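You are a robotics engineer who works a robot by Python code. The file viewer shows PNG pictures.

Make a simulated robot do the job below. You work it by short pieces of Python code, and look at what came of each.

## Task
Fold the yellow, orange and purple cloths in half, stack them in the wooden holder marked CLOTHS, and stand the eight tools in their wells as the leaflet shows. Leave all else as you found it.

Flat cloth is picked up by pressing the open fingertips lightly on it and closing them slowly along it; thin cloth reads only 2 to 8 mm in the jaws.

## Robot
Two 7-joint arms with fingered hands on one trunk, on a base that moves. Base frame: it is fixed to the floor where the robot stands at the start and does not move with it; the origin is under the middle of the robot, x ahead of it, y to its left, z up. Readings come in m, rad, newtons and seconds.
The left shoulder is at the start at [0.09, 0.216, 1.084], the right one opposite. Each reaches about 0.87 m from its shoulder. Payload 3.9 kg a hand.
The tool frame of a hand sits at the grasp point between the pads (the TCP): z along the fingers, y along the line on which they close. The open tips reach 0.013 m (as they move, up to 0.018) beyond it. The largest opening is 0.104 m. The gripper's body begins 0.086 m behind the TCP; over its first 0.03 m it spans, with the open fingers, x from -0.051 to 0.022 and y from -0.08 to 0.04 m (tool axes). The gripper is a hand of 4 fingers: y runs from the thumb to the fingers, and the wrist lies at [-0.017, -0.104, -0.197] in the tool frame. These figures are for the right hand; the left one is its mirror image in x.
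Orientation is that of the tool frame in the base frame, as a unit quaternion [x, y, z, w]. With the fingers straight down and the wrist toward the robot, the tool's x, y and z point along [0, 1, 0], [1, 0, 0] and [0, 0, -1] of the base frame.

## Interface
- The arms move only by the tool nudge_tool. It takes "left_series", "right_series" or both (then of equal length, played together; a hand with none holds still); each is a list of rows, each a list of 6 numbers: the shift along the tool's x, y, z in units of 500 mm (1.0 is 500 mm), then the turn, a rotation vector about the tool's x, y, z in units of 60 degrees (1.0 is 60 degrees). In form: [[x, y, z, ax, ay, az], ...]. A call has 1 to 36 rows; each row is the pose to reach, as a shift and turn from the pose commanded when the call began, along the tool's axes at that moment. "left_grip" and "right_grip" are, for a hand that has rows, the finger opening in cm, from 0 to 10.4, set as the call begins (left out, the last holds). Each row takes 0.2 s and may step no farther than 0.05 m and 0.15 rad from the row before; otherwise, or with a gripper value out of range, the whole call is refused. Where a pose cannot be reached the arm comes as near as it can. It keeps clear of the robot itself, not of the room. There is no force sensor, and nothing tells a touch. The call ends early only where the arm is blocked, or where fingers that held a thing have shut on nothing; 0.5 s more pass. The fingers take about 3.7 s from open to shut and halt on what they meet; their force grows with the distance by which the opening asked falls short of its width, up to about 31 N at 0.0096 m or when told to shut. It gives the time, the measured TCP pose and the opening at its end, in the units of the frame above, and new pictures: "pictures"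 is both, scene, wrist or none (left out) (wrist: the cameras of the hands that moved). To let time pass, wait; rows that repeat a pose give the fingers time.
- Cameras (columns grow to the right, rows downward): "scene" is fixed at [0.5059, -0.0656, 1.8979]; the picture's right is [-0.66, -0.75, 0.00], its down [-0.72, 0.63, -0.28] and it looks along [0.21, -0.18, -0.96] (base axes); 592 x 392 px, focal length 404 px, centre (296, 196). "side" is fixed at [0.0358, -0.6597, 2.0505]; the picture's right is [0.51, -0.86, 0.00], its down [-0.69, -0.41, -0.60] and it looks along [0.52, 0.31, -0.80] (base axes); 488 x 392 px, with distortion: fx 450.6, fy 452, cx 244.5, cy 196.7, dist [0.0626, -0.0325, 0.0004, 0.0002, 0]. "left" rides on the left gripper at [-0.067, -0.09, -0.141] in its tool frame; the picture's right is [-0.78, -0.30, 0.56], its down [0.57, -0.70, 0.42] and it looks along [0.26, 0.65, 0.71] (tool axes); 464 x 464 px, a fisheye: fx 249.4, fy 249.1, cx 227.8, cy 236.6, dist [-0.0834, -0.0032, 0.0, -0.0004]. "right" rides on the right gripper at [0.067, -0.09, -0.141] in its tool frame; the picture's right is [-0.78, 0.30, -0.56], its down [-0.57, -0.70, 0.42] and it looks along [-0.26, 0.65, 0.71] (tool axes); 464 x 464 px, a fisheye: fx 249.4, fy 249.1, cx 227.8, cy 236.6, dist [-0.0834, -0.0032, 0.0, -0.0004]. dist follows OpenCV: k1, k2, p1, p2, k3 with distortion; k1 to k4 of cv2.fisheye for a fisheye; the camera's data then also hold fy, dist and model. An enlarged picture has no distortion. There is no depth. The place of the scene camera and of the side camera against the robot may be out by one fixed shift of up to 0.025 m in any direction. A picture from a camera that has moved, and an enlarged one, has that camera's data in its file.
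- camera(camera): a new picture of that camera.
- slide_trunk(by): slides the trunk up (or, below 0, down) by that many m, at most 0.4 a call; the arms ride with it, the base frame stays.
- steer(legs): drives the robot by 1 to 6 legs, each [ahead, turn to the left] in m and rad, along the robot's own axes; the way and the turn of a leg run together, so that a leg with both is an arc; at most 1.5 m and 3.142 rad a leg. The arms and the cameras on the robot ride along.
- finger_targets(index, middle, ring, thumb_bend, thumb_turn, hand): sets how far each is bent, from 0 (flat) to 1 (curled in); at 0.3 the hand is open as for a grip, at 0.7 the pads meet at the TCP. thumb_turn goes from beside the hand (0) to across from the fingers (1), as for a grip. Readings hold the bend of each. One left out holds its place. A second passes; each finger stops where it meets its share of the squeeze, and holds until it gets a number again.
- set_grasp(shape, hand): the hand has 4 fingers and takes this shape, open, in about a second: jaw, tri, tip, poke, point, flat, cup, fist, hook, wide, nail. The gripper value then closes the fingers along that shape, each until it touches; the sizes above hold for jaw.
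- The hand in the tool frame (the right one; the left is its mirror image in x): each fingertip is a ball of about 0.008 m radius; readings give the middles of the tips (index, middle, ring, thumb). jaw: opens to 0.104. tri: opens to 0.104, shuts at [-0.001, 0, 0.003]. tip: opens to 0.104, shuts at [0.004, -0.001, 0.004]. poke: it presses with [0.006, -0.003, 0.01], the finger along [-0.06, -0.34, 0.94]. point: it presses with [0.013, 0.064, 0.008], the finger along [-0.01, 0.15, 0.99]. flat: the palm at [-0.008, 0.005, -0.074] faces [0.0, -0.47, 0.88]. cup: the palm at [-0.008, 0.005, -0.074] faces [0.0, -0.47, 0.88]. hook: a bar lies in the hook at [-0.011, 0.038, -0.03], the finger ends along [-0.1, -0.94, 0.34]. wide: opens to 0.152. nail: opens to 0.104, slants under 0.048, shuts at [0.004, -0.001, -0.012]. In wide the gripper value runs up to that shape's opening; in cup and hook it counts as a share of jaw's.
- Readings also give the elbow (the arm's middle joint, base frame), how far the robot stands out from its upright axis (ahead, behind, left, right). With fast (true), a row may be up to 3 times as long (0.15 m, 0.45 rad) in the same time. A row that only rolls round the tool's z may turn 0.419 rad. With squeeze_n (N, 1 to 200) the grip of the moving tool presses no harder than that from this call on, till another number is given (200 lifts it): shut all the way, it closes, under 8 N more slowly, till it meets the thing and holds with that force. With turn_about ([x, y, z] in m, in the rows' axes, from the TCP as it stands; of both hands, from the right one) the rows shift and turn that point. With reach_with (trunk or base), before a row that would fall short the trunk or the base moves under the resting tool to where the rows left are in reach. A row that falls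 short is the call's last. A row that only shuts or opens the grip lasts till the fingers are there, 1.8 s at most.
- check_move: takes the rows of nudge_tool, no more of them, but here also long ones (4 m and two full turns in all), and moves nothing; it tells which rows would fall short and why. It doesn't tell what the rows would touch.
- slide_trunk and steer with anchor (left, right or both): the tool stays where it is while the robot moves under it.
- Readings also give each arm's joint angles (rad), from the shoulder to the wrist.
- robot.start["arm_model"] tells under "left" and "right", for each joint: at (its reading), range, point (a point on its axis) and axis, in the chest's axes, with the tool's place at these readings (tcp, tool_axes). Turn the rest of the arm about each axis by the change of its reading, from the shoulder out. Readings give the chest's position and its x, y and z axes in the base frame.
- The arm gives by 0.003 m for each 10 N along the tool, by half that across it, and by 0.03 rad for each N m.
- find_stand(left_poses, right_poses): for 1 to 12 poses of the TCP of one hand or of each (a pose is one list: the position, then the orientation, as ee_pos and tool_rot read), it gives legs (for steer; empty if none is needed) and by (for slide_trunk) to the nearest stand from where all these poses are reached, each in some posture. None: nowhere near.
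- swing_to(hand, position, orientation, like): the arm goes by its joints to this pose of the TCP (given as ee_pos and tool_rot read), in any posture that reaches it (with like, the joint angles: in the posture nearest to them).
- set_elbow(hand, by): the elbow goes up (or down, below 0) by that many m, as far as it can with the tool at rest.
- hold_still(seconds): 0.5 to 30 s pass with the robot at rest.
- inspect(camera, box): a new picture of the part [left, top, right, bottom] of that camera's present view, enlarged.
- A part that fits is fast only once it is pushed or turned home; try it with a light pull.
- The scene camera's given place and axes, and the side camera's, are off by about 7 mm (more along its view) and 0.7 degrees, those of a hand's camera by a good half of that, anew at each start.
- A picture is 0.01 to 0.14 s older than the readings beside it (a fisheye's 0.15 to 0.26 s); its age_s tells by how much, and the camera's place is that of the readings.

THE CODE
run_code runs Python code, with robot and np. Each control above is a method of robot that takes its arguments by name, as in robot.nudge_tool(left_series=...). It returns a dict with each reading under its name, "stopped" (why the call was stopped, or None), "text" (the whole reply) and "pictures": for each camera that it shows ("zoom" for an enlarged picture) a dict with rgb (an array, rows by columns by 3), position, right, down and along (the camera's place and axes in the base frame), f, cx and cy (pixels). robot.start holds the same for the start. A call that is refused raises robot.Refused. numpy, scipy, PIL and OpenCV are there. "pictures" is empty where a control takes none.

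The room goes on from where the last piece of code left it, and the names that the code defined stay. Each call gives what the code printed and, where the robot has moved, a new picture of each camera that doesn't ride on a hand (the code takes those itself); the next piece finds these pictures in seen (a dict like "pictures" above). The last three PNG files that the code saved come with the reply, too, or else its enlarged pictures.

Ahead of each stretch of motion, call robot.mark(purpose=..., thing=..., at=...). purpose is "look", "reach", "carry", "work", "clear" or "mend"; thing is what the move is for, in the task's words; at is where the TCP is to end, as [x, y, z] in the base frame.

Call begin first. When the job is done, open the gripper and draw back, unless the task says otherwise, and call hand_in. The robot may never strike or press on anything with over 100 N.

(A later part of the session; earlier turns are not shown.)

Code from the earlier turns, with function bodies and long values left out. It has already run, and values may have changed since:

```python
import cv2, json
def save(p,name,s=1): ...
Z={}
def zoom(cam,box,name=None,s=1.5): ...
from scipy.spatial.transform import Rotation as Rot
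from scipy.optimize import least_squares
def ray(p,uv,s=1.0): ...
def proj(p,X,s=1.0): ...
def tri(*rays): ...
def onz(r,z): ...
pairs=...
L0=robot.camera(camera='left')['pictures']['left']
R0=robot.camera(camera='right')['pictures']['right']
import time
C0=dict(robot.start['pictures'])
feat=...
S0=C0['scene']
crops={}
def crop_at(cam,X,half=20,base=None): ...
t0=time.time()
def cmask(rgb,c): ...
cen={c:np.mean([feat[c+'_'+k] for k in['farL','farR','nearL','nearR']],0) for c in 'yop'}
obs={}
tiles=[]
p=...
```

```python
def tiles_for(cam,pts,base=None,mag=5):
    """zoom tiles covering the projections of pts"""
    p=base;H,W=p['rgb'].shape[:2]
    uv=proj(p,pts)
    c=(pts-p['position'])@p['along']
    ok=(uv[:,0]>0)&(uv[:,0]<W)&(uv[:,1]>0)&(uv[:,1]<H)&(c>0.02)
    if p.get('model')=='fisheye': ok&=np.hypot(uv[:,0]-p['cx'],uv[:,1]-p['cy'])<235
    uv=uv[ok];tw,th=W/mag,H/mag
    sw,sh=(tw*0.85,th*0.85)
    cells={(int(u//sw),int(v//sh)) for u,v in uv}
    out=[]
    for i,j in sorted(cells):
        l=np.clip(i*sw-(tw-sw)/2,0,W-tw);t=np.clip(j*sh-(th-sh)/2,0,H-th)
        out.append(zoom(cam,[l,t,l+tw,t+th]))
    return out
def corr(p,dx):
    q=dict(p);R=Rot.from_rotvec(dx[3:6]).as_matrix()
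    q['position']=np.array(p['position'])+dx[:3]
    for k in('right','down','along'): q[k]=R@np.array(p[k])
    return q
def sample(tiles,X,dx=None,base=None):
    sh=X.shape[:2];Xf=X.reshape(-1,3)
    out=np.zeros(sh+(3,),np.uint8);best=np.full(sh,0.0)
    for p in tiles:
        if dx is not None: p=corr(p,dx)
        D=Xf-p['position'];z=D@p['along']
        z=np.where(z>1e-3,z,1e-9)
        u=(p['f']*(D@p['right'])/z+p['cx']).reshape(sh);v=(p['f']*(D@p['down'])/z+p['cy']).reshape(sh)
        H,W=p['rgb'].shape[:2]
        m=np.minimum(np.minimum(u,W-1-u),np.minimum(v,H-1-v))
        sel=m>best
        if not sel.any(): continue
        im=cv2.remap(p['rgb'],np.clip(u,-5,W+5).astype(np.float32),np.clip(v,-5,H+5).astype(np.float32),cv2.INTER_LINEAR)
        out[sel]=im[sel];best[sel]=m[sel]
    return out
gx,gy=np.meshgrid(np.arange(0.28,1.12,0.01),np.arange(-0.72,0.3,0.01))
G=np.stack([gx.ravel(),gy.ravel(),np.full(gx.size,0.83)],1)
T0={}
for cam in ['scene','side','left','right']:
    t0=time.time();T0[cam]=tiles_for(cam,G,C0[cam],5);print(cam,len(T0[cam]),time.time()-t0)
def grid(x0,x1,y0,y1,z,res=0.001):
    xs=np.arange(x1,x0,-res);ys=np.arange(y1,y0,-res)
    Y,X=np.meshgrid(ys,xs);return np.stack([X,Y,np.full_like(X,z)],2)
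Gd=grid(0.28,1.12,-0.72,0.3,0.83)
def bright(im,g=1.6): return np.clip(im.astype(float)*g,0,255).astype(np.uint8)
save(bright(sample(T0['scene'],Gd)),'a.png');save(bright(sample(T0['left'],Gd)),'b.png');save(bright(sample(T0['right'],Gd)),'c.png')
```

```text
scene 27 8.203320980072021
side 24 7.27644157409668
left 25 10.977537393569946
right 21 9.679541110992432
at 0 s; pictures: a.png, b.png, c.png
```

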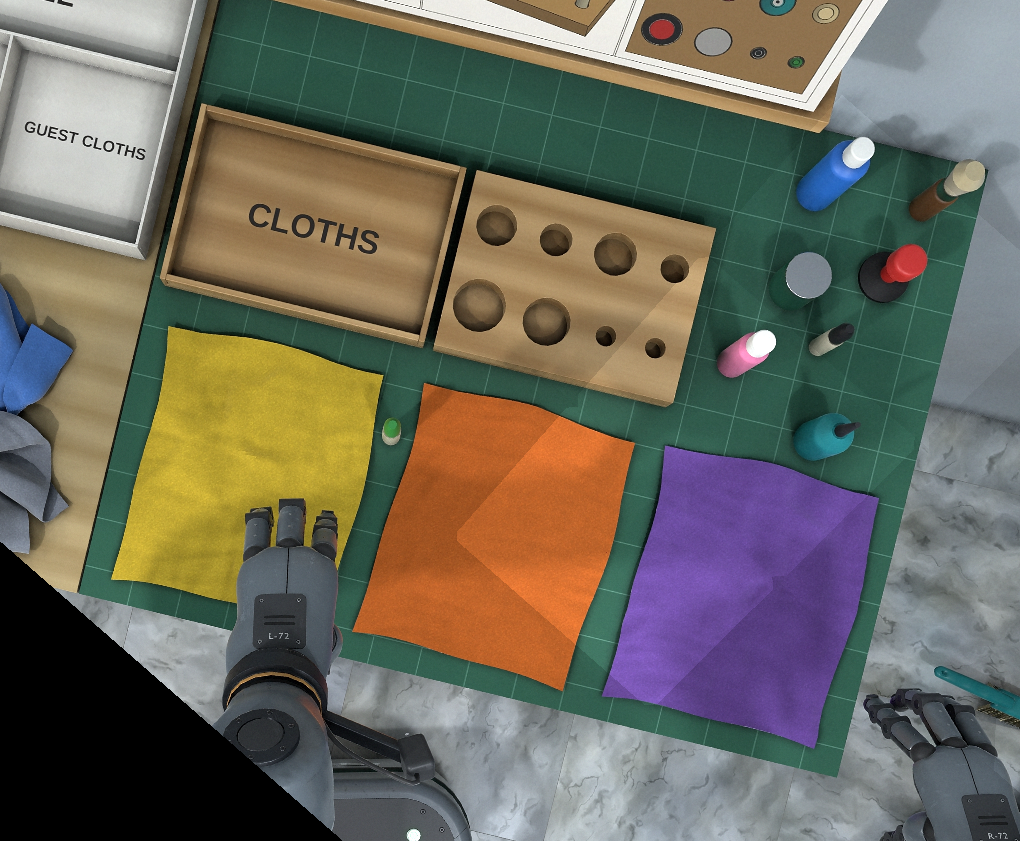

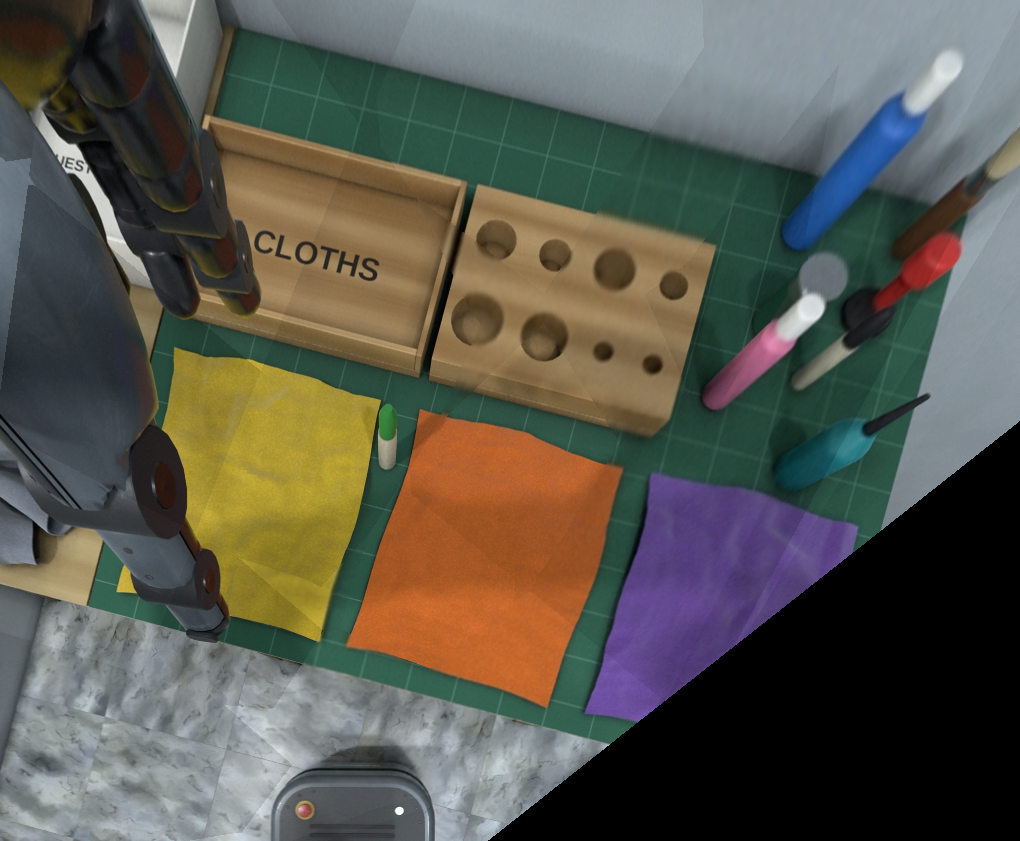

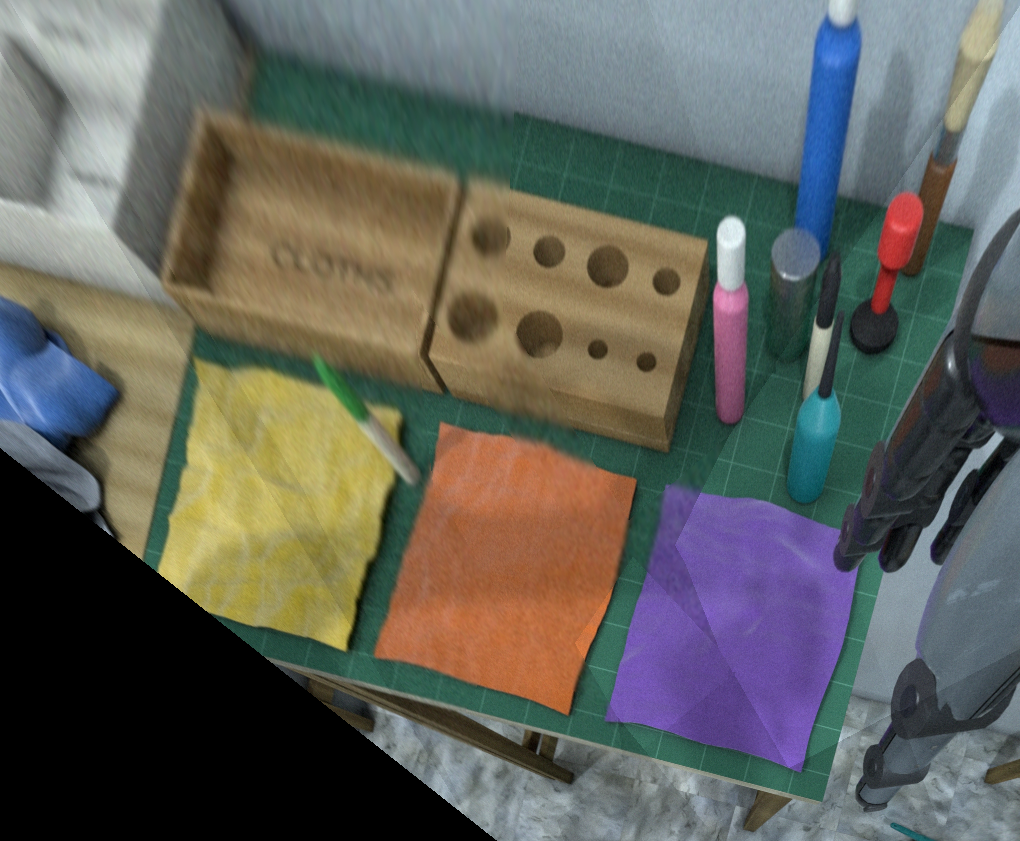

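```python
def oray(cam,px,base=C0,x1=1.12,y1=0.3,z=0.83,res=0.001):
    X=np.array([x1-px[1]*res,y1-px[0]*res,z]);o=np.array(base[cam]['position']);d=X-o
    return o,d/np.linalg.norm(d)
save(bright(sample(T0['side'],Gd)),'a.png')
OB=[]
good={'scene':['y_farL','y_farR','y_nearL','o_farL','o_farR','o_nearL','o_nearR','p_farL','p_nearL','p_nearR','p_farR'],
'side':['y_farL','y_farR','y_nearL','y_nearR','o_farL','o_farR','o_nearL','o_nearR','p_farL','p_nearL','p_farR'],
'left':['y_farL','y_farR','y_nearR','o_farL','o_farR','o_nearL','o_nearR','p_farL','p_nearL','p_farR'],
'right':['o_nearR','p_farL','p_nearL','p_nearR']}
for cam,ks in good.items():
    for k in ks: OB.append((cam,k,ray(*obs[k,cam])[1]))
wn=['blue','pink','teal','brush','red','grey','black','green']
wp={'scene':[(496,225),(556,240),(615,254),(675,268),(479,305),(546,321),(605,336),(655,348)],
'left':[(496,240),(555,255),(614,269),(674,285),(477,319),(544,336),(603,351),(653,364)],
'right':[(490,236),(549,251),(607,266),(666,281),(472,316),(539,333),(597,349),(646,362)]}
for cam,l in wp.items():
    for n,px in zip(wn,l): OB.append((cam,'w_'+n,oray(cam,px)[1]))
for k,px in {'o_farL':(441,423),'o_farR':(636,480),'o_nearL':(375,656),'y_nearR':(347,650),'y_farL':(196,360),'p_farR':(None)}.items():
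    if px: OB.append(('right',k,oray('right',px)[1]))
names=sorted({o[1] for o in OB});cams=['scene','side','left','right']
X0=np.array([tri(*[(C0[c]['position'],d) for c,k,d in OB if k==n])[0] for n in names])
def res(x):
    dc=x[:24].reshape(4,6);sh=x[24:27];zt=x[27];zb=x[28];P=x[29:].reshape(-1,3);r=[]
    for c,k,d in OB:
        i=cams.index(c);o=C0[c]['position']+dc[i,:3]+(sh if i<2 else 0)
        dd=Rot.from_rotvec(dc[i,3:]).apply(d);v=P[names.index(k)]-o
        r+=list(np.cross(dd,v/np.linalg.norm(v))/(0.0008 if i<2 else 0.0015))
    for i in range(4):
        r+=list(dc[i,:3]/(0.005 if i<2 else 0.0035))+list(dc[i,3:]/(0.008 if i<2 else 0.005))
    r+=list(sh/0.012)
    for n,p in zip(names,P): r.append((p[2]-(zb if n[0]=='w' else zt))/(0.0003 if n[0]=='w' else 0.002))
    return np.array(r)
s=least_squares(res,np.r_[np.zeros(27),0.82,0.84,X0.ravel()],x_scale=0.01)
x=s.x;print(s.cost,x[:24].reshape(4,6),x[24:29])
cov=np.linalg.inv(s.jac.T@s.jac);print('sd',np.sqrt(np.diag(cov))[27:32])
PT=dict(zip(names,x[29:].reshape(-1,3)))
for n in names: print(n,PT[n])
DX={c:x[6*i:6*i+6]+(np.r_[x[24:27],0,0,0] if i<2 else 0) for i,c in enumerate(cams)}
```

```text
16.000593438746606 [[-0.0014  0.0026 -0.0026  0.0036  0.0059 -0.015 ]
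 [ 0.0009 -0.0023  0.0009 -0.0073 -0.0007  0.0039]
 [ 0.0025 -0.0005 -0.0019  0.002   0.003   0.0047]
 [-0.0022  0.0004  0.0028 -0.0003  0.0046 -0.0004]] [-0.0033  0.0015 -0.0096  0.8089  0.8322]
sd [0.0041 0.0041 0.0043 0.0031 0.0042]
o_farL [ 0.7253 -0.1205  0.8092]
o_farR [ 0.662  -0.3295  0.8105]
o_nearL [ 0.4778 -0.0445  0.8072]
o_nearR [ 0.4149 -0.2541  0.8082]
p_farL [ 0.6593 -0.3623  0.8087]
p_farR [ 0.6029 -0.5743  0.8096]
p_nearL [ 0.4085 -0.2946  0.8073]
p_nearR [ 0.3518 -0.5066  0.808 ]
w_black [ 0.7654 -0.2975  0.8322]
w_blue [ 0.8756 -0.1918  0.8322]
w_brush [ 0.8309 -0.3668  0.8322]
w_green [ 0.7526 -0.3464  0.8322]
w_grey [ 0.7807 -0.2397  0.8322]
w_pink [ 0.8603 -0.2503  0.8322]
w_red [ 0.7974 -0.1736  0.8322]
w_teal [ 0.8459 -0.308   0.8322]
y_farL [0.7868 0.1355 0.8116]
y_farR [ 0.7343 -0.0781  0.8099]
y_nearL [0.5345 0.1981 0.8091]
y_nearR [ 0.4832 -0.0152  0.808 ]
at 0 s; pictures: a.png
```

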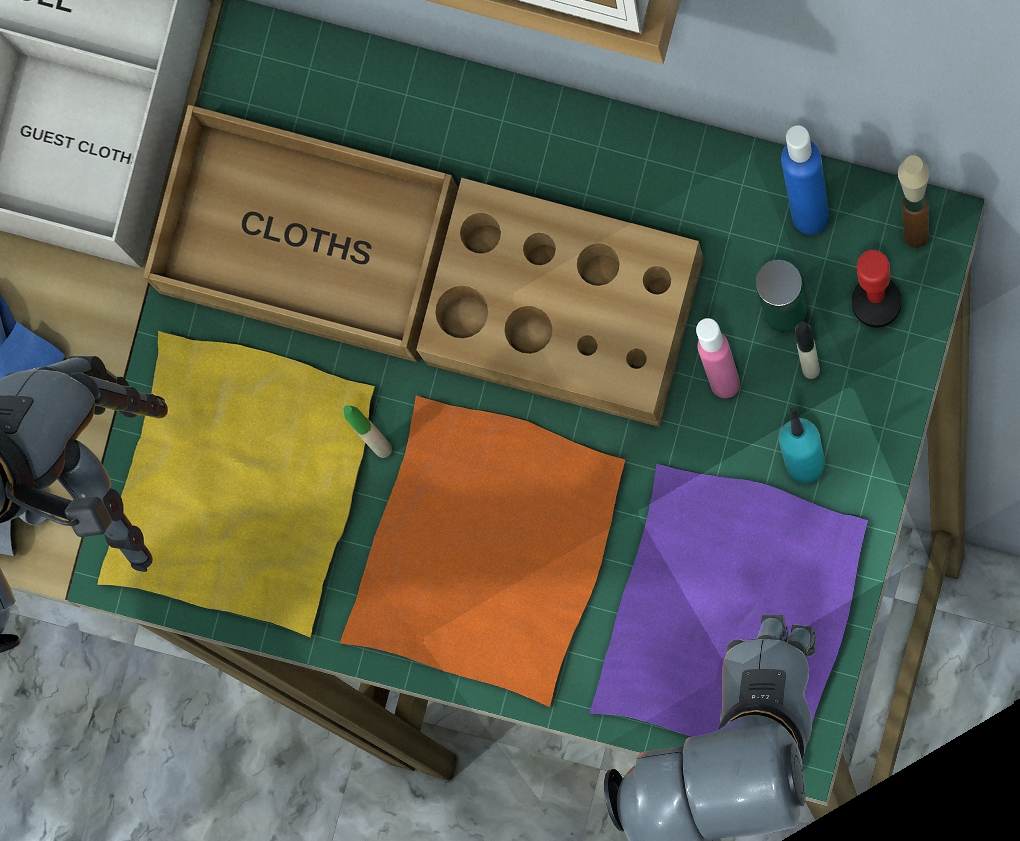

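```python
from scipy import ndimage as ndi
def ridge_rays(p,sig=1.5,maxn=600,thr=None):
    rgb=p['rgb'].astype(np.float32)
    b=cv2.GaussianBlur(p['rgb'],(0,0),2.0)
    h=cv2.cvtColor(b,cv2.COLOR_RGB2HSV).astype(int)
    m=((h[...,0]>62)&(h[...,0]<90)&(h[...,1]>55)&(h[...,2]>20)).astype(np.uint8)
    m=cv2.erode(m,np.ones((13,13),np.uint8))>0
    m[:6]=0;m[-6:]=0;m[:,:6]=0;m[:,-6:]=0
    if m.sum()<200: return np.zeros((0,3))
    g=np.log(rgb.sum(2)+10)
    gxx=ndi.gaussian_filter(g,sig,order=(0,2));gyy=ndi.gaussian_filter(g,sig,order=(2,0));gxy=ndi.gaussian_filter(g,sig,order=(1,1))
    gx=ndi.gaussian_filter(g,sig,order=(0,1));gy=ndi.gaussian_filter(g,sig,order=(1,0))
    lam=(gxx+gyy)/2-np.sqrt(((gxx-gyy)/2)**2+gxy**2)
    th=0.5*np.arctan2(2*gxy,gxx-gyy)+np.pi/2;nx,ny=np.cos(th),np.sin(th)
    t=-(gx*nx+gy*ny)/np.minimum(lam,-1e-9)
    med=np.median(lam[m]);sd=1.48*np.median(np.abs(lam[m]-med))
    sel=m&(lam<med-4.5*sd)&(np.abs(t)<0.6)
    lab,n=ndi.label(sel,np.ones((3,3)));sz=np.bincount(lab.ravel());sel&=sz[lab]>=10
    ys,xs=np.nonzero(sel)
    u=xs+t[sel]*nx[sel];v=ys+t[sel]*ny[sel]
    if len(u)>maxn:
        i=np.random.default_rng(0).choice(len(u),maxn,replace=False);u,v=u[i],v[i]
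    d=((u-p['cx'])/p['f'])[:,None]*p['right']+((v-p['cy'])/p['f'])[:,None]*p['down']+p['along']
    return d/np.linalg.norm(d,axis=1)[:,None]
RR={c:np.vstack([ridge_rays(p,1.5 if c in('scene','side') else 2.2) for p in T0[c]]) for c in cams}
def hit(o,D,dx,z):
    D=Rot.from_rotvec(dx[3:]).apply(D);o=o+dx[:3]
    return o+D*((z-o[2])/D[:,2])[:,None]
import matplotlib;matplotlib.use('Agg');import matplotlib.pyplot as plt
plt.figure(figsize=(12,10))
for c in cams:
    H=hit(C0[c]['position'],RR[c],DX[c],0.807);plt.plot(-H[:,1],H[:,0],'.',ms=1,label=c);print(c,len(H))
plt.axis('equal');plt.xlim(-0.3,0.75);plt.ylim(0.28,1.15);plt.legend();plt.tight_layout();plt.savefig('a.png');plt.close()
H=hit(C0['scene']['position'],RR['scene'],DX['scene'],0.807)
best=[]
for a in np.radians(np.arange(-16,-11,0.05)):
    u=H[:,0]*np.cos(a)+H[:,1]*np.sin(a);v=-H[:,0]*np.sin(a)+H[:,1]*np.cos(a)
    for pt in np.arange(0.047,0.053,0.0001):
        cu=np.exp(2j*np.pi*u/pt).mean();cv_=np.exp(2j*np.pi*v/pt).mean()
        best.append((abs(cu)+abs(cv_),a,pt,np.angle(cu)*pt/2/np.pi,np.angle(cv_)*pt/2/np.pi))
best.sort(reverse=True);print(best[0],np.degrees(best[0][1]))
```

```text
Traceback (most recent call last):
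  File "code9", line 30, in <module>
    import matplotlib;matplotlib.use('Agg');import matplotlib.pyplot as plt
    ^^^^^^^^^^^^^^^^^
ModuleNotFoundError: No module named 'matplotlib'
at 0 s; pictures: none, as the robot has not moved
```

```python
im=np.full((840,1020,3),255,np.uint8)
for c,col in zip(cams,[(255,0,0),(0,150,0),(0,0,255),(0,0,0)]):
    H=hit(C0[c]['position'],RR[c],DX[c],0.807);print(c,len(H))
    for q in H: cv2.circle(im,(int((0.3-q[1])*1000),int((1.12-q[0])*1000)),0,col,-1)
save(im,'a.png')
H=hit(C0['scene']['position'],RR['scene'],DX['scene'],0.807)
best=[]
for a in np.radians(np.arange(-16,-11,0.05)):
    u=H[:,0]*np.cos(a)+H[:,1]*np.sin(a);v=-H[:,0]*np.sin(a)+H[:,1]*np.cos(a)
    for pt in np.arange(0.047,0.053,0.0001):
        cu=np.exp(2j*np.pi*u/pt).mean();cv_=np.exp(2j*np.pi*v/pt).mean()
        best.append((abs(cu)+abs(cv_),a,pt,np.angle(cu)*pt/2/np.pi,np.angle(cv_)*pt/2/np.pi))
best.sort(reverse=True);print(best[0],np.degrees(best[0][1]))
```

```text
scene 5684
side 5358
left 5988
right 3411
(np.float64(0.8024224770450278), np.float64(-0.25220007691318025), np.float64(0.05020000000000009), np.float64(0.019942100901196934), np.float64(0.003192322920314406)) -14.44999999999998
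at 0 s; pictures: a.png
```

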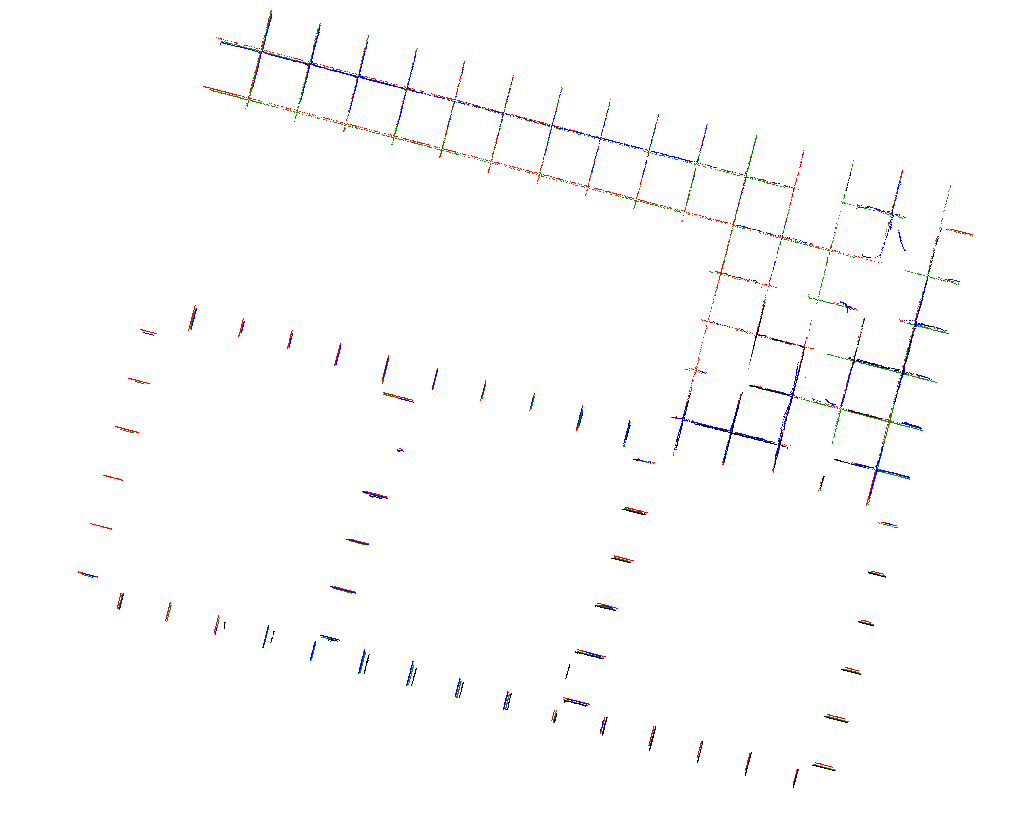

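```python
def gridres(H,a,u0,v0,pu=0.05,pv=0.05):
    u=H[:,0]*np.cos(a)+H[:,1]*np.sin(a)-u0;v=-H[:,0]*np.sin(a)+H[:,1]*np.cos(a)-v0
    du=(u+pu/2)%pu-pu/2;dv=(v+pv/2)%pv-pv/2
    return np.where(np.abs(du)<np.abs(dv),du,dv)
a0=best[0][1];u0=best[0][3]+15*0.0502;v0=best[0][4]
def res2(x,fixp=False):
    dc=x[:24].reshape(4,6);sh=x[24:27];z,a,u,v,pu,pv=x[27:33];r=[]
    if fixp: r+=[(pu-0.05)/1e-6,(pv-0.05)/1e-6];
    for i,c in enumerate(cams):
        dx=dc[i]+(np.r_[sh,0,0,0] if i<2 else 0)
        H=hit(C0[c]['position'],RR[c],dx,z)
        e=gridres(H,a,u,v,pu,pv)/0.0006
        r+=list(np.sign(e)*np.sqrt(np.log1p(e*e))*0.6)
    for i in range(4):
        r+=list(dc[i,:3]/(0.005 if i<2 else 0.0035))+list(dc[i,3:]/(0.008 if i<2 else 0.005))
    r+=list(sh/0.012)
    return np.array(r)
x2=np.r_[x[:27],0.807,a0,u0,v0,0.0502,0.0502]
for fp in (False,True):
    s=least_squares(res2,x2,x_scale=0.01,args=(fp,),max_nfev=60);x2=s.x
    print(s.cost,x2[:24].reshape(4,6),x2[24:31],x2[31:]*1000)
    print('sd',np.sqrt(np.diag(np.linalg.inv(s.jac.T@s.jac)))[27:33])
    for i,c in enumerate(cams):
        dx=x2[6*i:6*i+6]+(np.r_[x2[24:27],0,0,0] if i<2 else 0)
        print(c,np.median(np.abs(gridres(hit(C0[c]['position'],RR[c],dx,x2[27]),*x2[28:33])))*1000)
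```

```text
456.29137750980277 [[-0.0063 -0.004  -0.0027  0.0021  0.0135 -0.0167]
 [ 0.0067  0.0051 -0.0025 -0.0061  0.0035  0.003 ]
 [-0.0007 -0.0053 -0.0026  0.0073  0.0074  0.0039]
 [ 0.0006  0.0048  0.0052  0.0056  0.013   0.0007]] [ 0.0024  0.0064 -0.0303  0.8141 -0.255   0.7614  0.0029] [48.6745 48.6697]
sd [0.0036 0.0028 0.0035 0.0029 0.0003 0.0003]
scene 0.03993933693039603
side 0.06326503233949551
left 0.14188661340459874
right 0.09467860238101047
464.7448860678852 [[-0.0002  0.0038 -0.0032  0.0021  0.0136 -0.0167]
 [ 0.0003 -0.0032  0.0012 -0.0061  0.0036  0.003 ]
 [ 0.0014 -0.0006 -0.0022  0.0073  0.0075  0.0039]
 [-0.0014  0.0004  0.0033  0.0056  0.0131  0.0007]] [ 0.001   0.0039 -0.0116  0.8036 -0.255   0.7715  0.0075] [50.0001 49.9999]
sd [0.0024 0.0028 0.0025 0.0027 0.     0.    ]
scene 0.0414321683105609
side 0.06497609458586823
left 0.1459343636518156
right 0.09690544103095611
at 0 s; pictures: none, as the robot has not moved
```

```python
DX={c:x2[6*i:6*i+6]+(np.r_[x2[24:27],0,0,0] if i<2 else 0) for i,c in enumerate(cams)}
ZT,AT,U0,V0=x2[27:31]
RT=Rot.from_rotvec([0,0,AT]).as_matrix()
def t2w(p): return np.asarray(p,float)@RT.T+np.array([0,0,ZT])   # (u,v,h)->world
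def w2t(p): return (np.asarray(p,float)-np.array([0,0,ZT]))@RT
def tgrid(u0,u1,v0,v1,h,res):
    us=np.arange(u1,u0,-res);vs=np.arange(v1,v0,-res);V,U=np.meshgrid(vs,us)
    return t2w(np.stack([U,V,np.full_like(U,h)],2))
def tmap(tiles,dx,u0,u1,v0,v1,h,res=0.001,g=1.6,step=0.05):
    im=bright(sample(tiles,tgrid(u0,u1,v0,v1,h,res),dx),g).copy()
    for u in np.arange(np.ceil(u0/step)*step,u1,step):
        y=int(round((u1-u)/res));cv2.line(im,(0,y),(8,y),(255,255,0),1);cv2.putText(im,'%.2f'%u,(10,y+4),0,0.4,(255,255,0))
    for v in np.arange(np.ceil(v0/step)*step,v1,step):
        xx=int(round((v1-v)/res));cv2.line(im,(xx,0),(xx,8),(255,255,0),1);cv2.putText(im,'%.2f'%v,(xx-16,20),0,0.4,(255,255,0))
    return im
save(tmap(T0['scene'],DX['scene'],0.42,1.12,-0.48,0.42,0.0,0.00075),'a.png')
save(tmap(T0['scene'],DX['scene'],0.76,1.02,-0.24,0.38,0.027,0.0005),'b.png')
save(tmap(T0['side'],DX['side'],0.76,1.02,-0.24,0.38,0.027,0.0005),'c.png')
for k in [n for n in names if n[0]!='w']:
    rs=[(C0[c]['position']+DX[c][:3],Rot.from_rotvec(DX[c][3:]).apply(d)) for c,kk,d in OB if kk==k]
    X,e=tri(*rs);print(k,w2t(X),np.round(np.array(e)*1000,1))
for k in [n for n in names if n[0]=='w']:
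    rs=[(C0[c]['position']+DX[c][:3],Rot.from_rotvec(DX[c][3:]).apply(d)) for c,kk,d in OB if kk==k]
    X,e=tri(*rs);print(k,w2t(X),np.round(np.array(e)*1000,1))
```

```text
o_farL [0.7287 0.067  0.0045] [0.1 0.8 0.3 0.5]
o_farR [ 0.72   -0.1505  0.0057] [0.2 1.  1.4 0.8]
o_nearL [0.4707 0.0785 0.0041] [0.7 1.1 0.6 0.2]
o_nearR [ 0.4625 -0.1398  0.0045] [0.5 0.3 0.4 0.5]
p_farL [ 0.7258 -0.183   0.0031] [0.8 0.5 0.7 1. ]
p_farR [ 0.7245 -0.4021  0.0038] [0.7 1.1 0.8]
p_nearL [ 0.4666 -0.1806  0.003 ] [0.7 0.7 0.4 0.8]
p_nearR [ 0.465  -0.3996  0.0057] [0.2 0.2]
y_farL [0.7229 0.3284 0.0094] [0.2 1.3 0.5 0.7]
y_farR [0.7264 0.1103 0.0062] [0.2 0.7 0.6]
y_nearL [0.4651 0.3266 0.0061] [1.2 1.2]
y_nearR [0.4686 0.1079 0.0054] [0.2 0.8 0.6]
w_black [ 0.8118 -0.0938  0.0263] [0.3 0.5 0.3]
w_blue [0.8918 0.036  0.0259] [0.2 0.3 0.1]
w_brush [ 0.892  -0.1443  0.0262] [0.3 0.1 0.3]
w_green [ 0.8117 -0.1443  0.0263] [0.2 0.6 0.4]
w_grey [ 0.8123 -0.0341  0.0261] [0.3 0.1 0.2]
w_pink [ 0.8915 -0.0244  0.0261] [0.2 0.3 0.2]
w_red [0.8116 0.0339 0.0266] [0.1 0.  0.1]
w_teal [ 0.8918 -0.0838  0.0263] [0.3 0.5 0.3]
at 0 s; pictures: a.png, b.png, c.png
```

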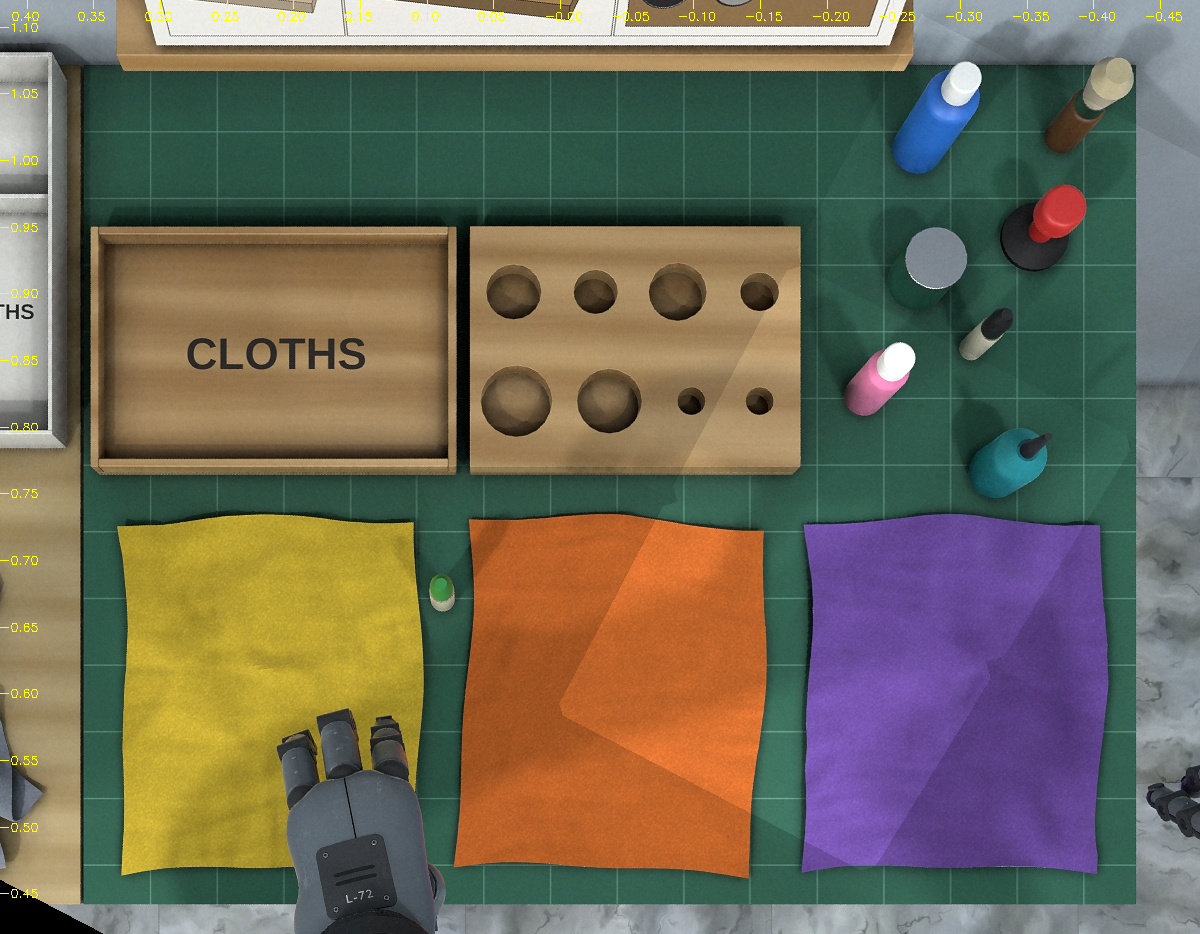

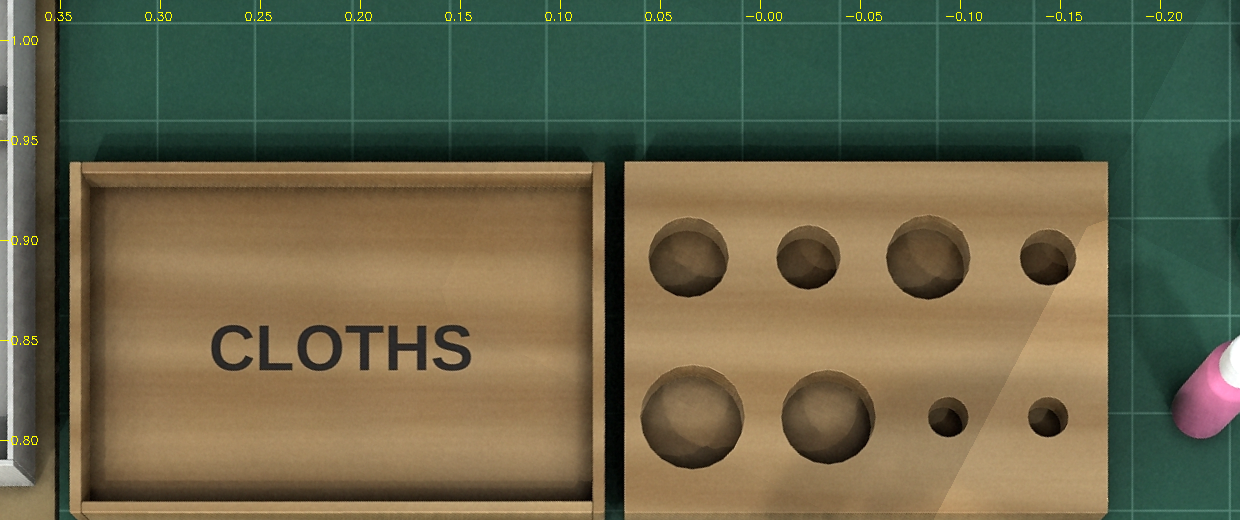

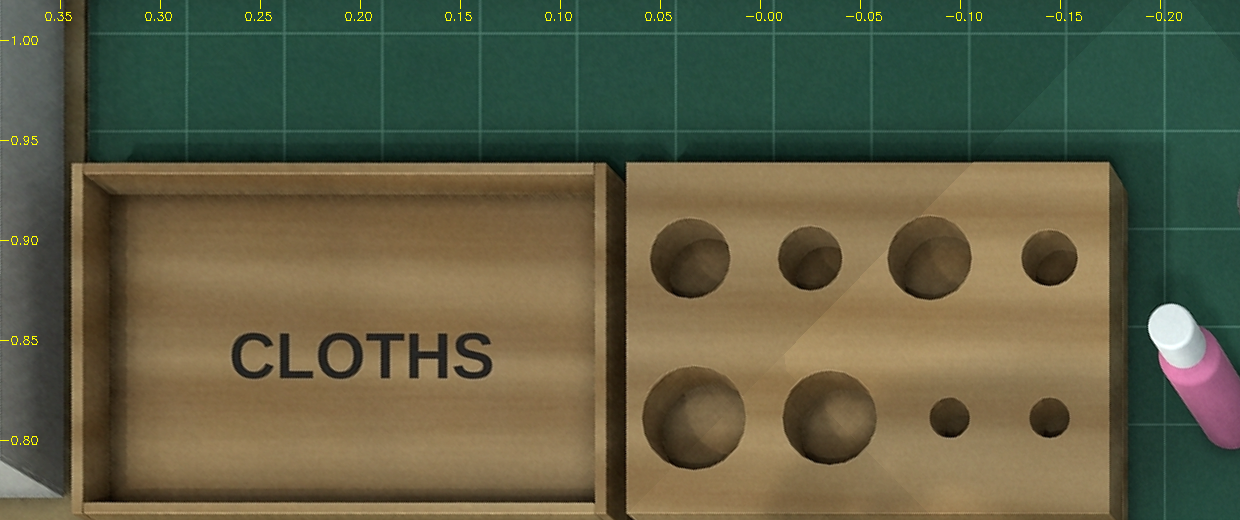

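```python
def cray(cam,r): return r[0]+DX[cam][:3],Rot.from_rotvec(DX[cam][3:]).apply(r[1])
tops={'blue':((862,150),(797,137)),'brush':((970,174),(913,165)),'red':((908,260),(873,264)),'grey':((809,274),(779,284)),'black':((849,329),(803,326)),'pink':((763,342),(708,329)),'teal':((857,425),(793,410)),'green':((392,425),(349,409))}
TOOL={}
for k,(a,b) in tops.items():
    X,e=tri(cray('scene',oray('scene',a)),cray('side',oray('side',b)));TOOL[k]=w2t(X);print(k,TOOL[k],np.round(e[0]*1000,1))
def elev(tiles,dx,uv,h0=-0.01,h1=0.125,w=0.035,res=0.0004,g=1.8):
    o=tiles[0]['position']+dx[:3];c=t2w([uv[0],uv[1],0]);d=c-o;d[2]=0;d/=np.linalg.norm(d);r=np.array([d[1],-d[0],0])
    S,Hh=np.meshgrid(np.arange(-w,w,res),np.arange(h1,h0,-res))
    X=c+S[...,None]*r+Hh[...,None]*np.array([0,0,1.])
    im=bright(sample(tiles,X,dx),g).copy()
    for h in np.arange(0,h1,0.01):
        y=int(round((h1-h)/res));cv2.line(im,(0,y),(8,y),(255,255,0),1);cv2.putText(im,'%d'%round(h*1000),(9,y+3),0,0.33,(255,255,0))
    for s_ in np.arange(-0.03,0.031,0.01):
        xx=int(round((s_+w)/res));cv2.line(im,(xx,im.shape[0]-(14 if abs(s_)<1e-6 else 7)),(xx,im.shape[0]),(255,255,0),1)
    xx=int(round(w/res));im[::4,xx]=(255,255,0)
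    return im
rows=[np.hstack([elev(T0[c],DX[c],TOOL[k]) for k in wn]) for c in ['side','left','right']]
save(np.vstack(rows),'a.png')
```

```text
blue [ 1.0068 -0.2675  0.1054] 0.4
brush [ 1.0172 -0.3744  0.0923] 1.9
red [ 0.9426 -0.3533  0.0551] 1.2
grey [ 0.9096 -0.2675  0.0438] 1.0
black [ 0.859  -0.3079  0.0716] 0.4
pink [ 0.8231 -0.2273  0.0888] 0.8
teal [ 0.7663 -0.3261  0.0983] 0.3
green [0.6707 0.088  0.0723] 0.9
at 0 s; pictures: a.png
```

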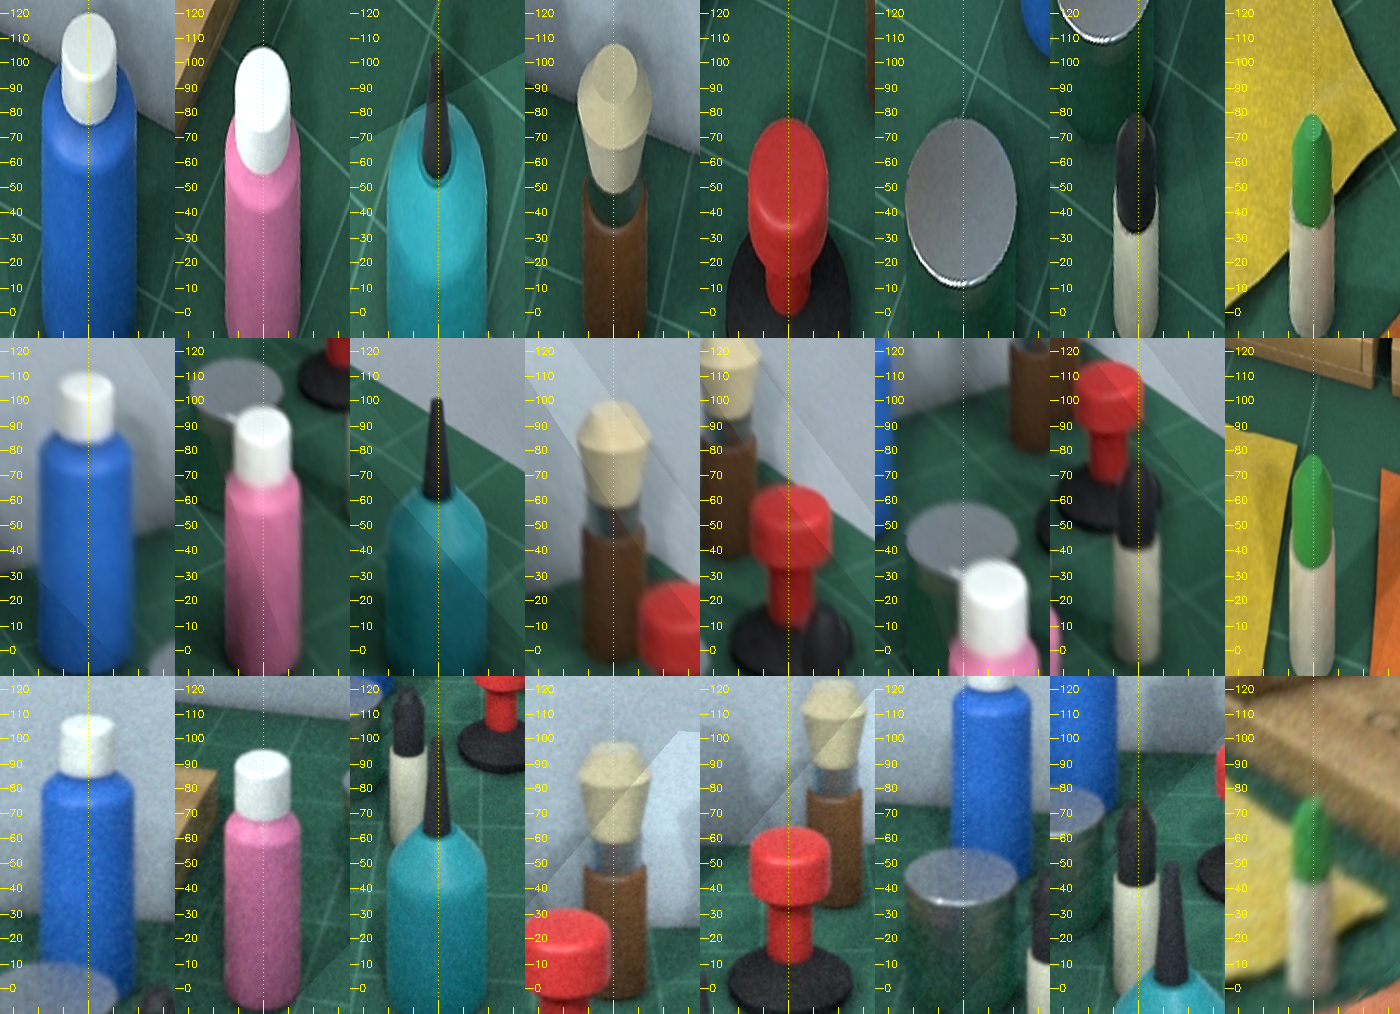

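```python
hl_side=zoom('side',[40,135,160,225],'a.png',2.2)
hr_scene=zoom('scene',[445,170,592,300],'b.png',2.0)
hl_scene=zoom('scene',[220,280,380,392],'c.png',2.0)
```

```text
at 0 s; pictures: a.png, b.png, c.png
```

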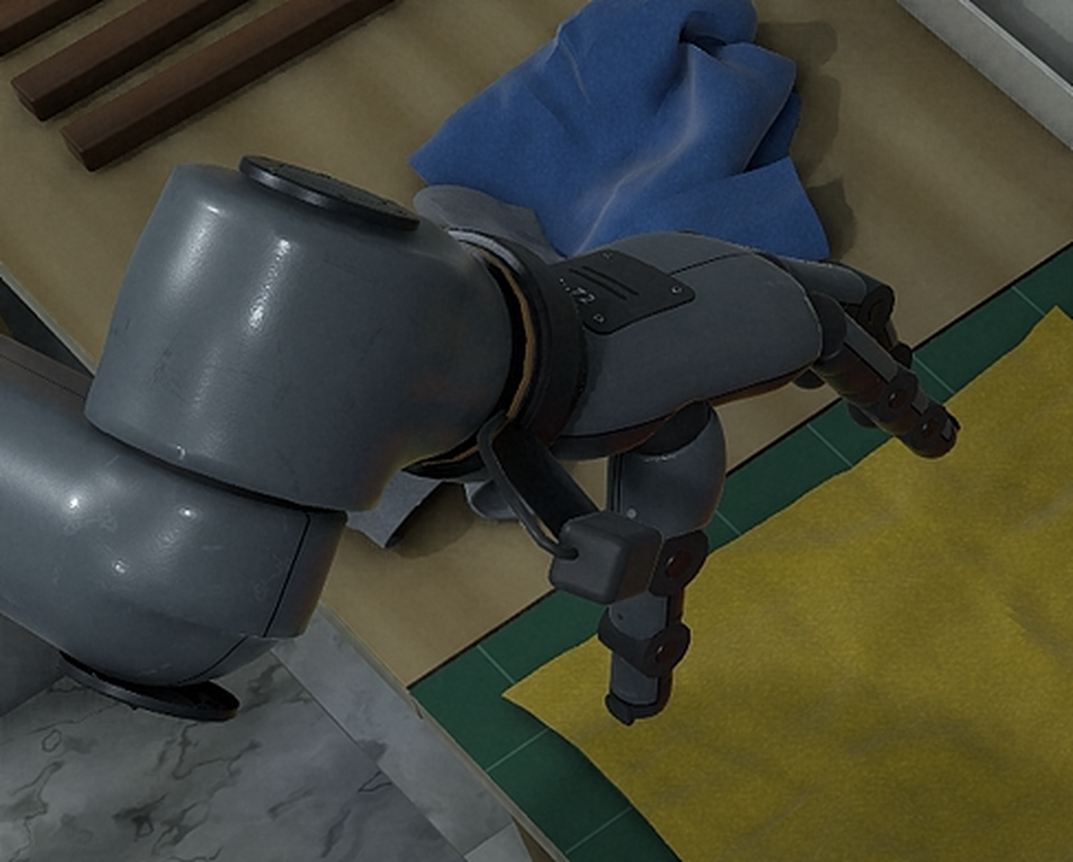

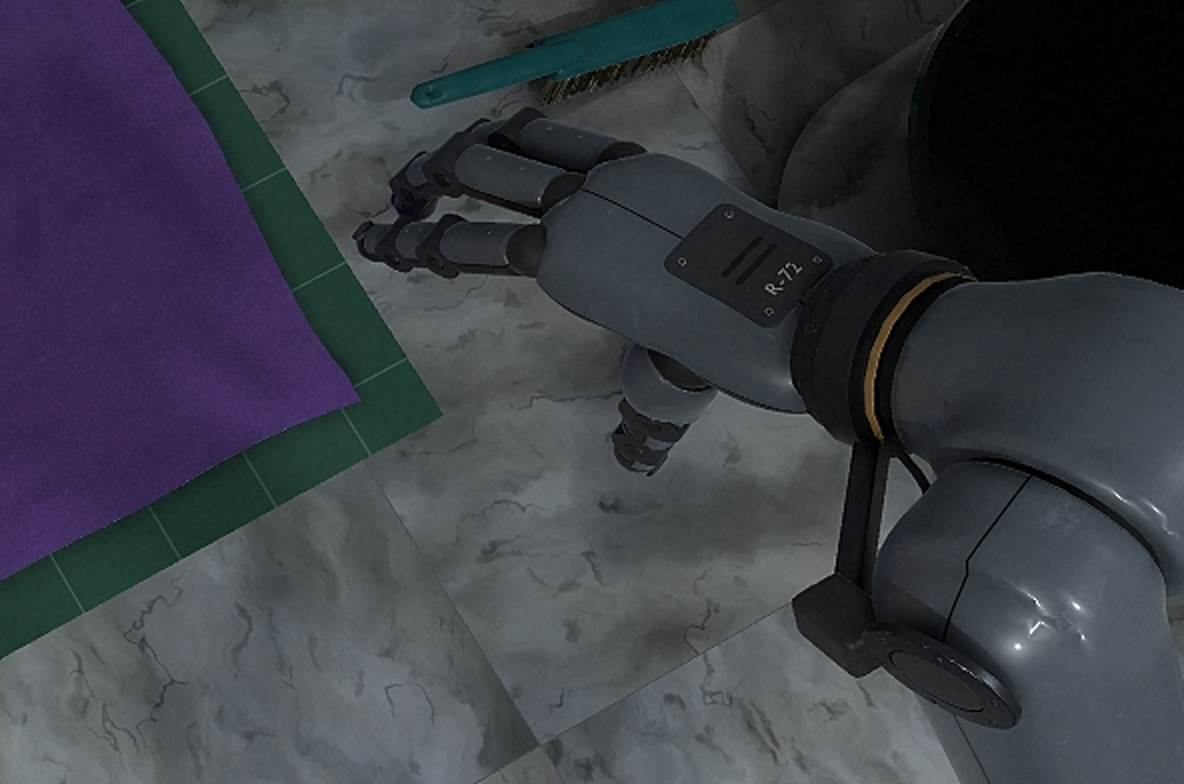

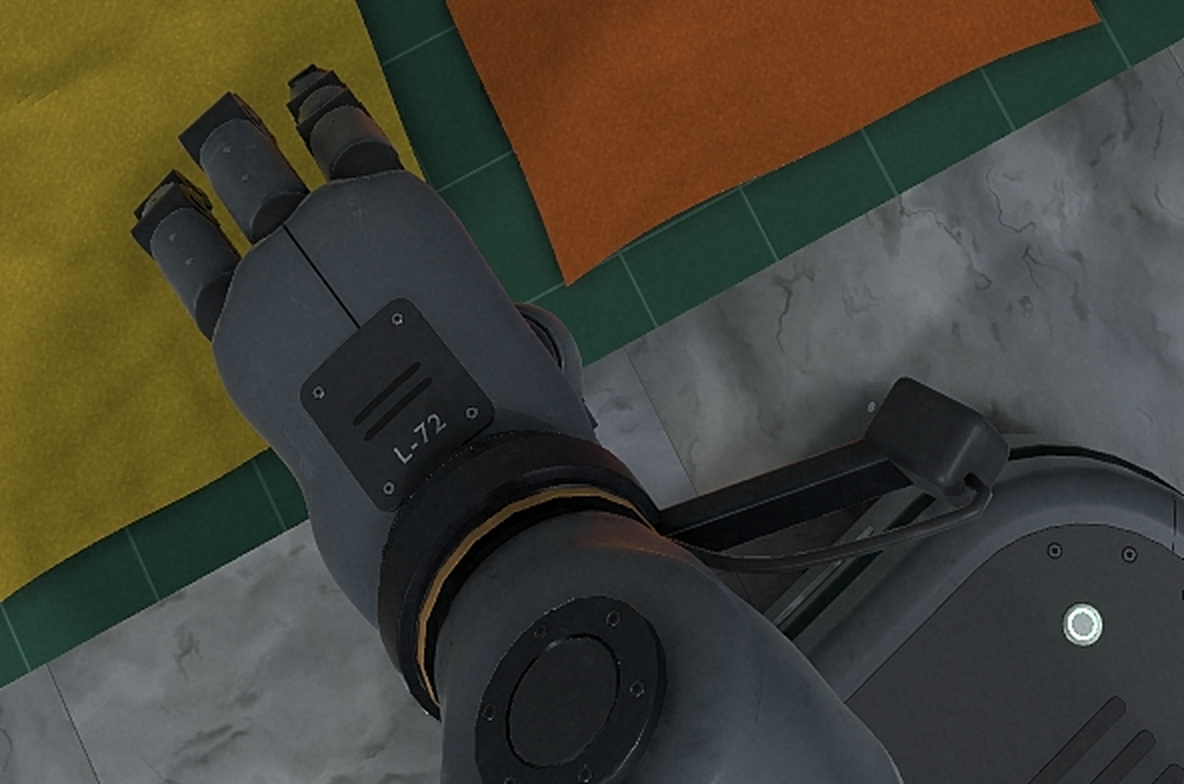

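```python
z1=zoom('side',[80,200,330,392]);save(bright(z1['rgb'],1.7),'a.png',2.2)
z2=zoom('right',[0,100,220,380]);save(bright(z2['rgb'],1.7),'b.png',2)
print('LED',tri(cray('scene',ray(hl_scene,(1082,624),2)),cray('left',ray(L0,(808,786),2))))
print('base front',[onz(cray('left',ray(L0,uv,2)),0.25) for uv in [(670,850),(750,785),(820,745)]])
# shelf corners
print('shelf R',[w2t(tri(cray('scene',oray('scene',a)),cray('side',oray('side',b)))[0]) for a,b in [((826,122),(661,50))]])
sl=tri(cray('left',ray(L0,(318,238),2)),cray('side',ray(Z['leaf'],(163,463),2.2)));print('shelf L',w2t(sl[0]),sl[1])
sl=tri(cray('left',ray(L0,(197,80),2)),cray('scene',ray(S0,(32,46))));print('leaf topL',w2t(sl[0]),sl[1])
```

```text
LED (array([ 0.1416, -0.121 ,  0.2353]), [np.float64(0.0010656796988147957), np.float64(0.0010656796988147837)])
base front [array([0.1782, 0.1736, 0.25  ]), array([ 0.2335, -0.0155,  0.25  ]), array([ 0.2162, -0.1693,  0.25  ])]
shelf R [array([ 0.9497, -0.187 ,  0.2425])]
shelf L [0.9455 0.2693 0.2496] [np.float64(0.0011049739400014978), np.float64(0.0011049739400013183)]
leaf topL [1.0287 0.2466 0.543 ] [np.float64(0.001451260113365778), np.float64(0.0014512601133658076)]
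at 0 s; pictures: a.png, b.png
```

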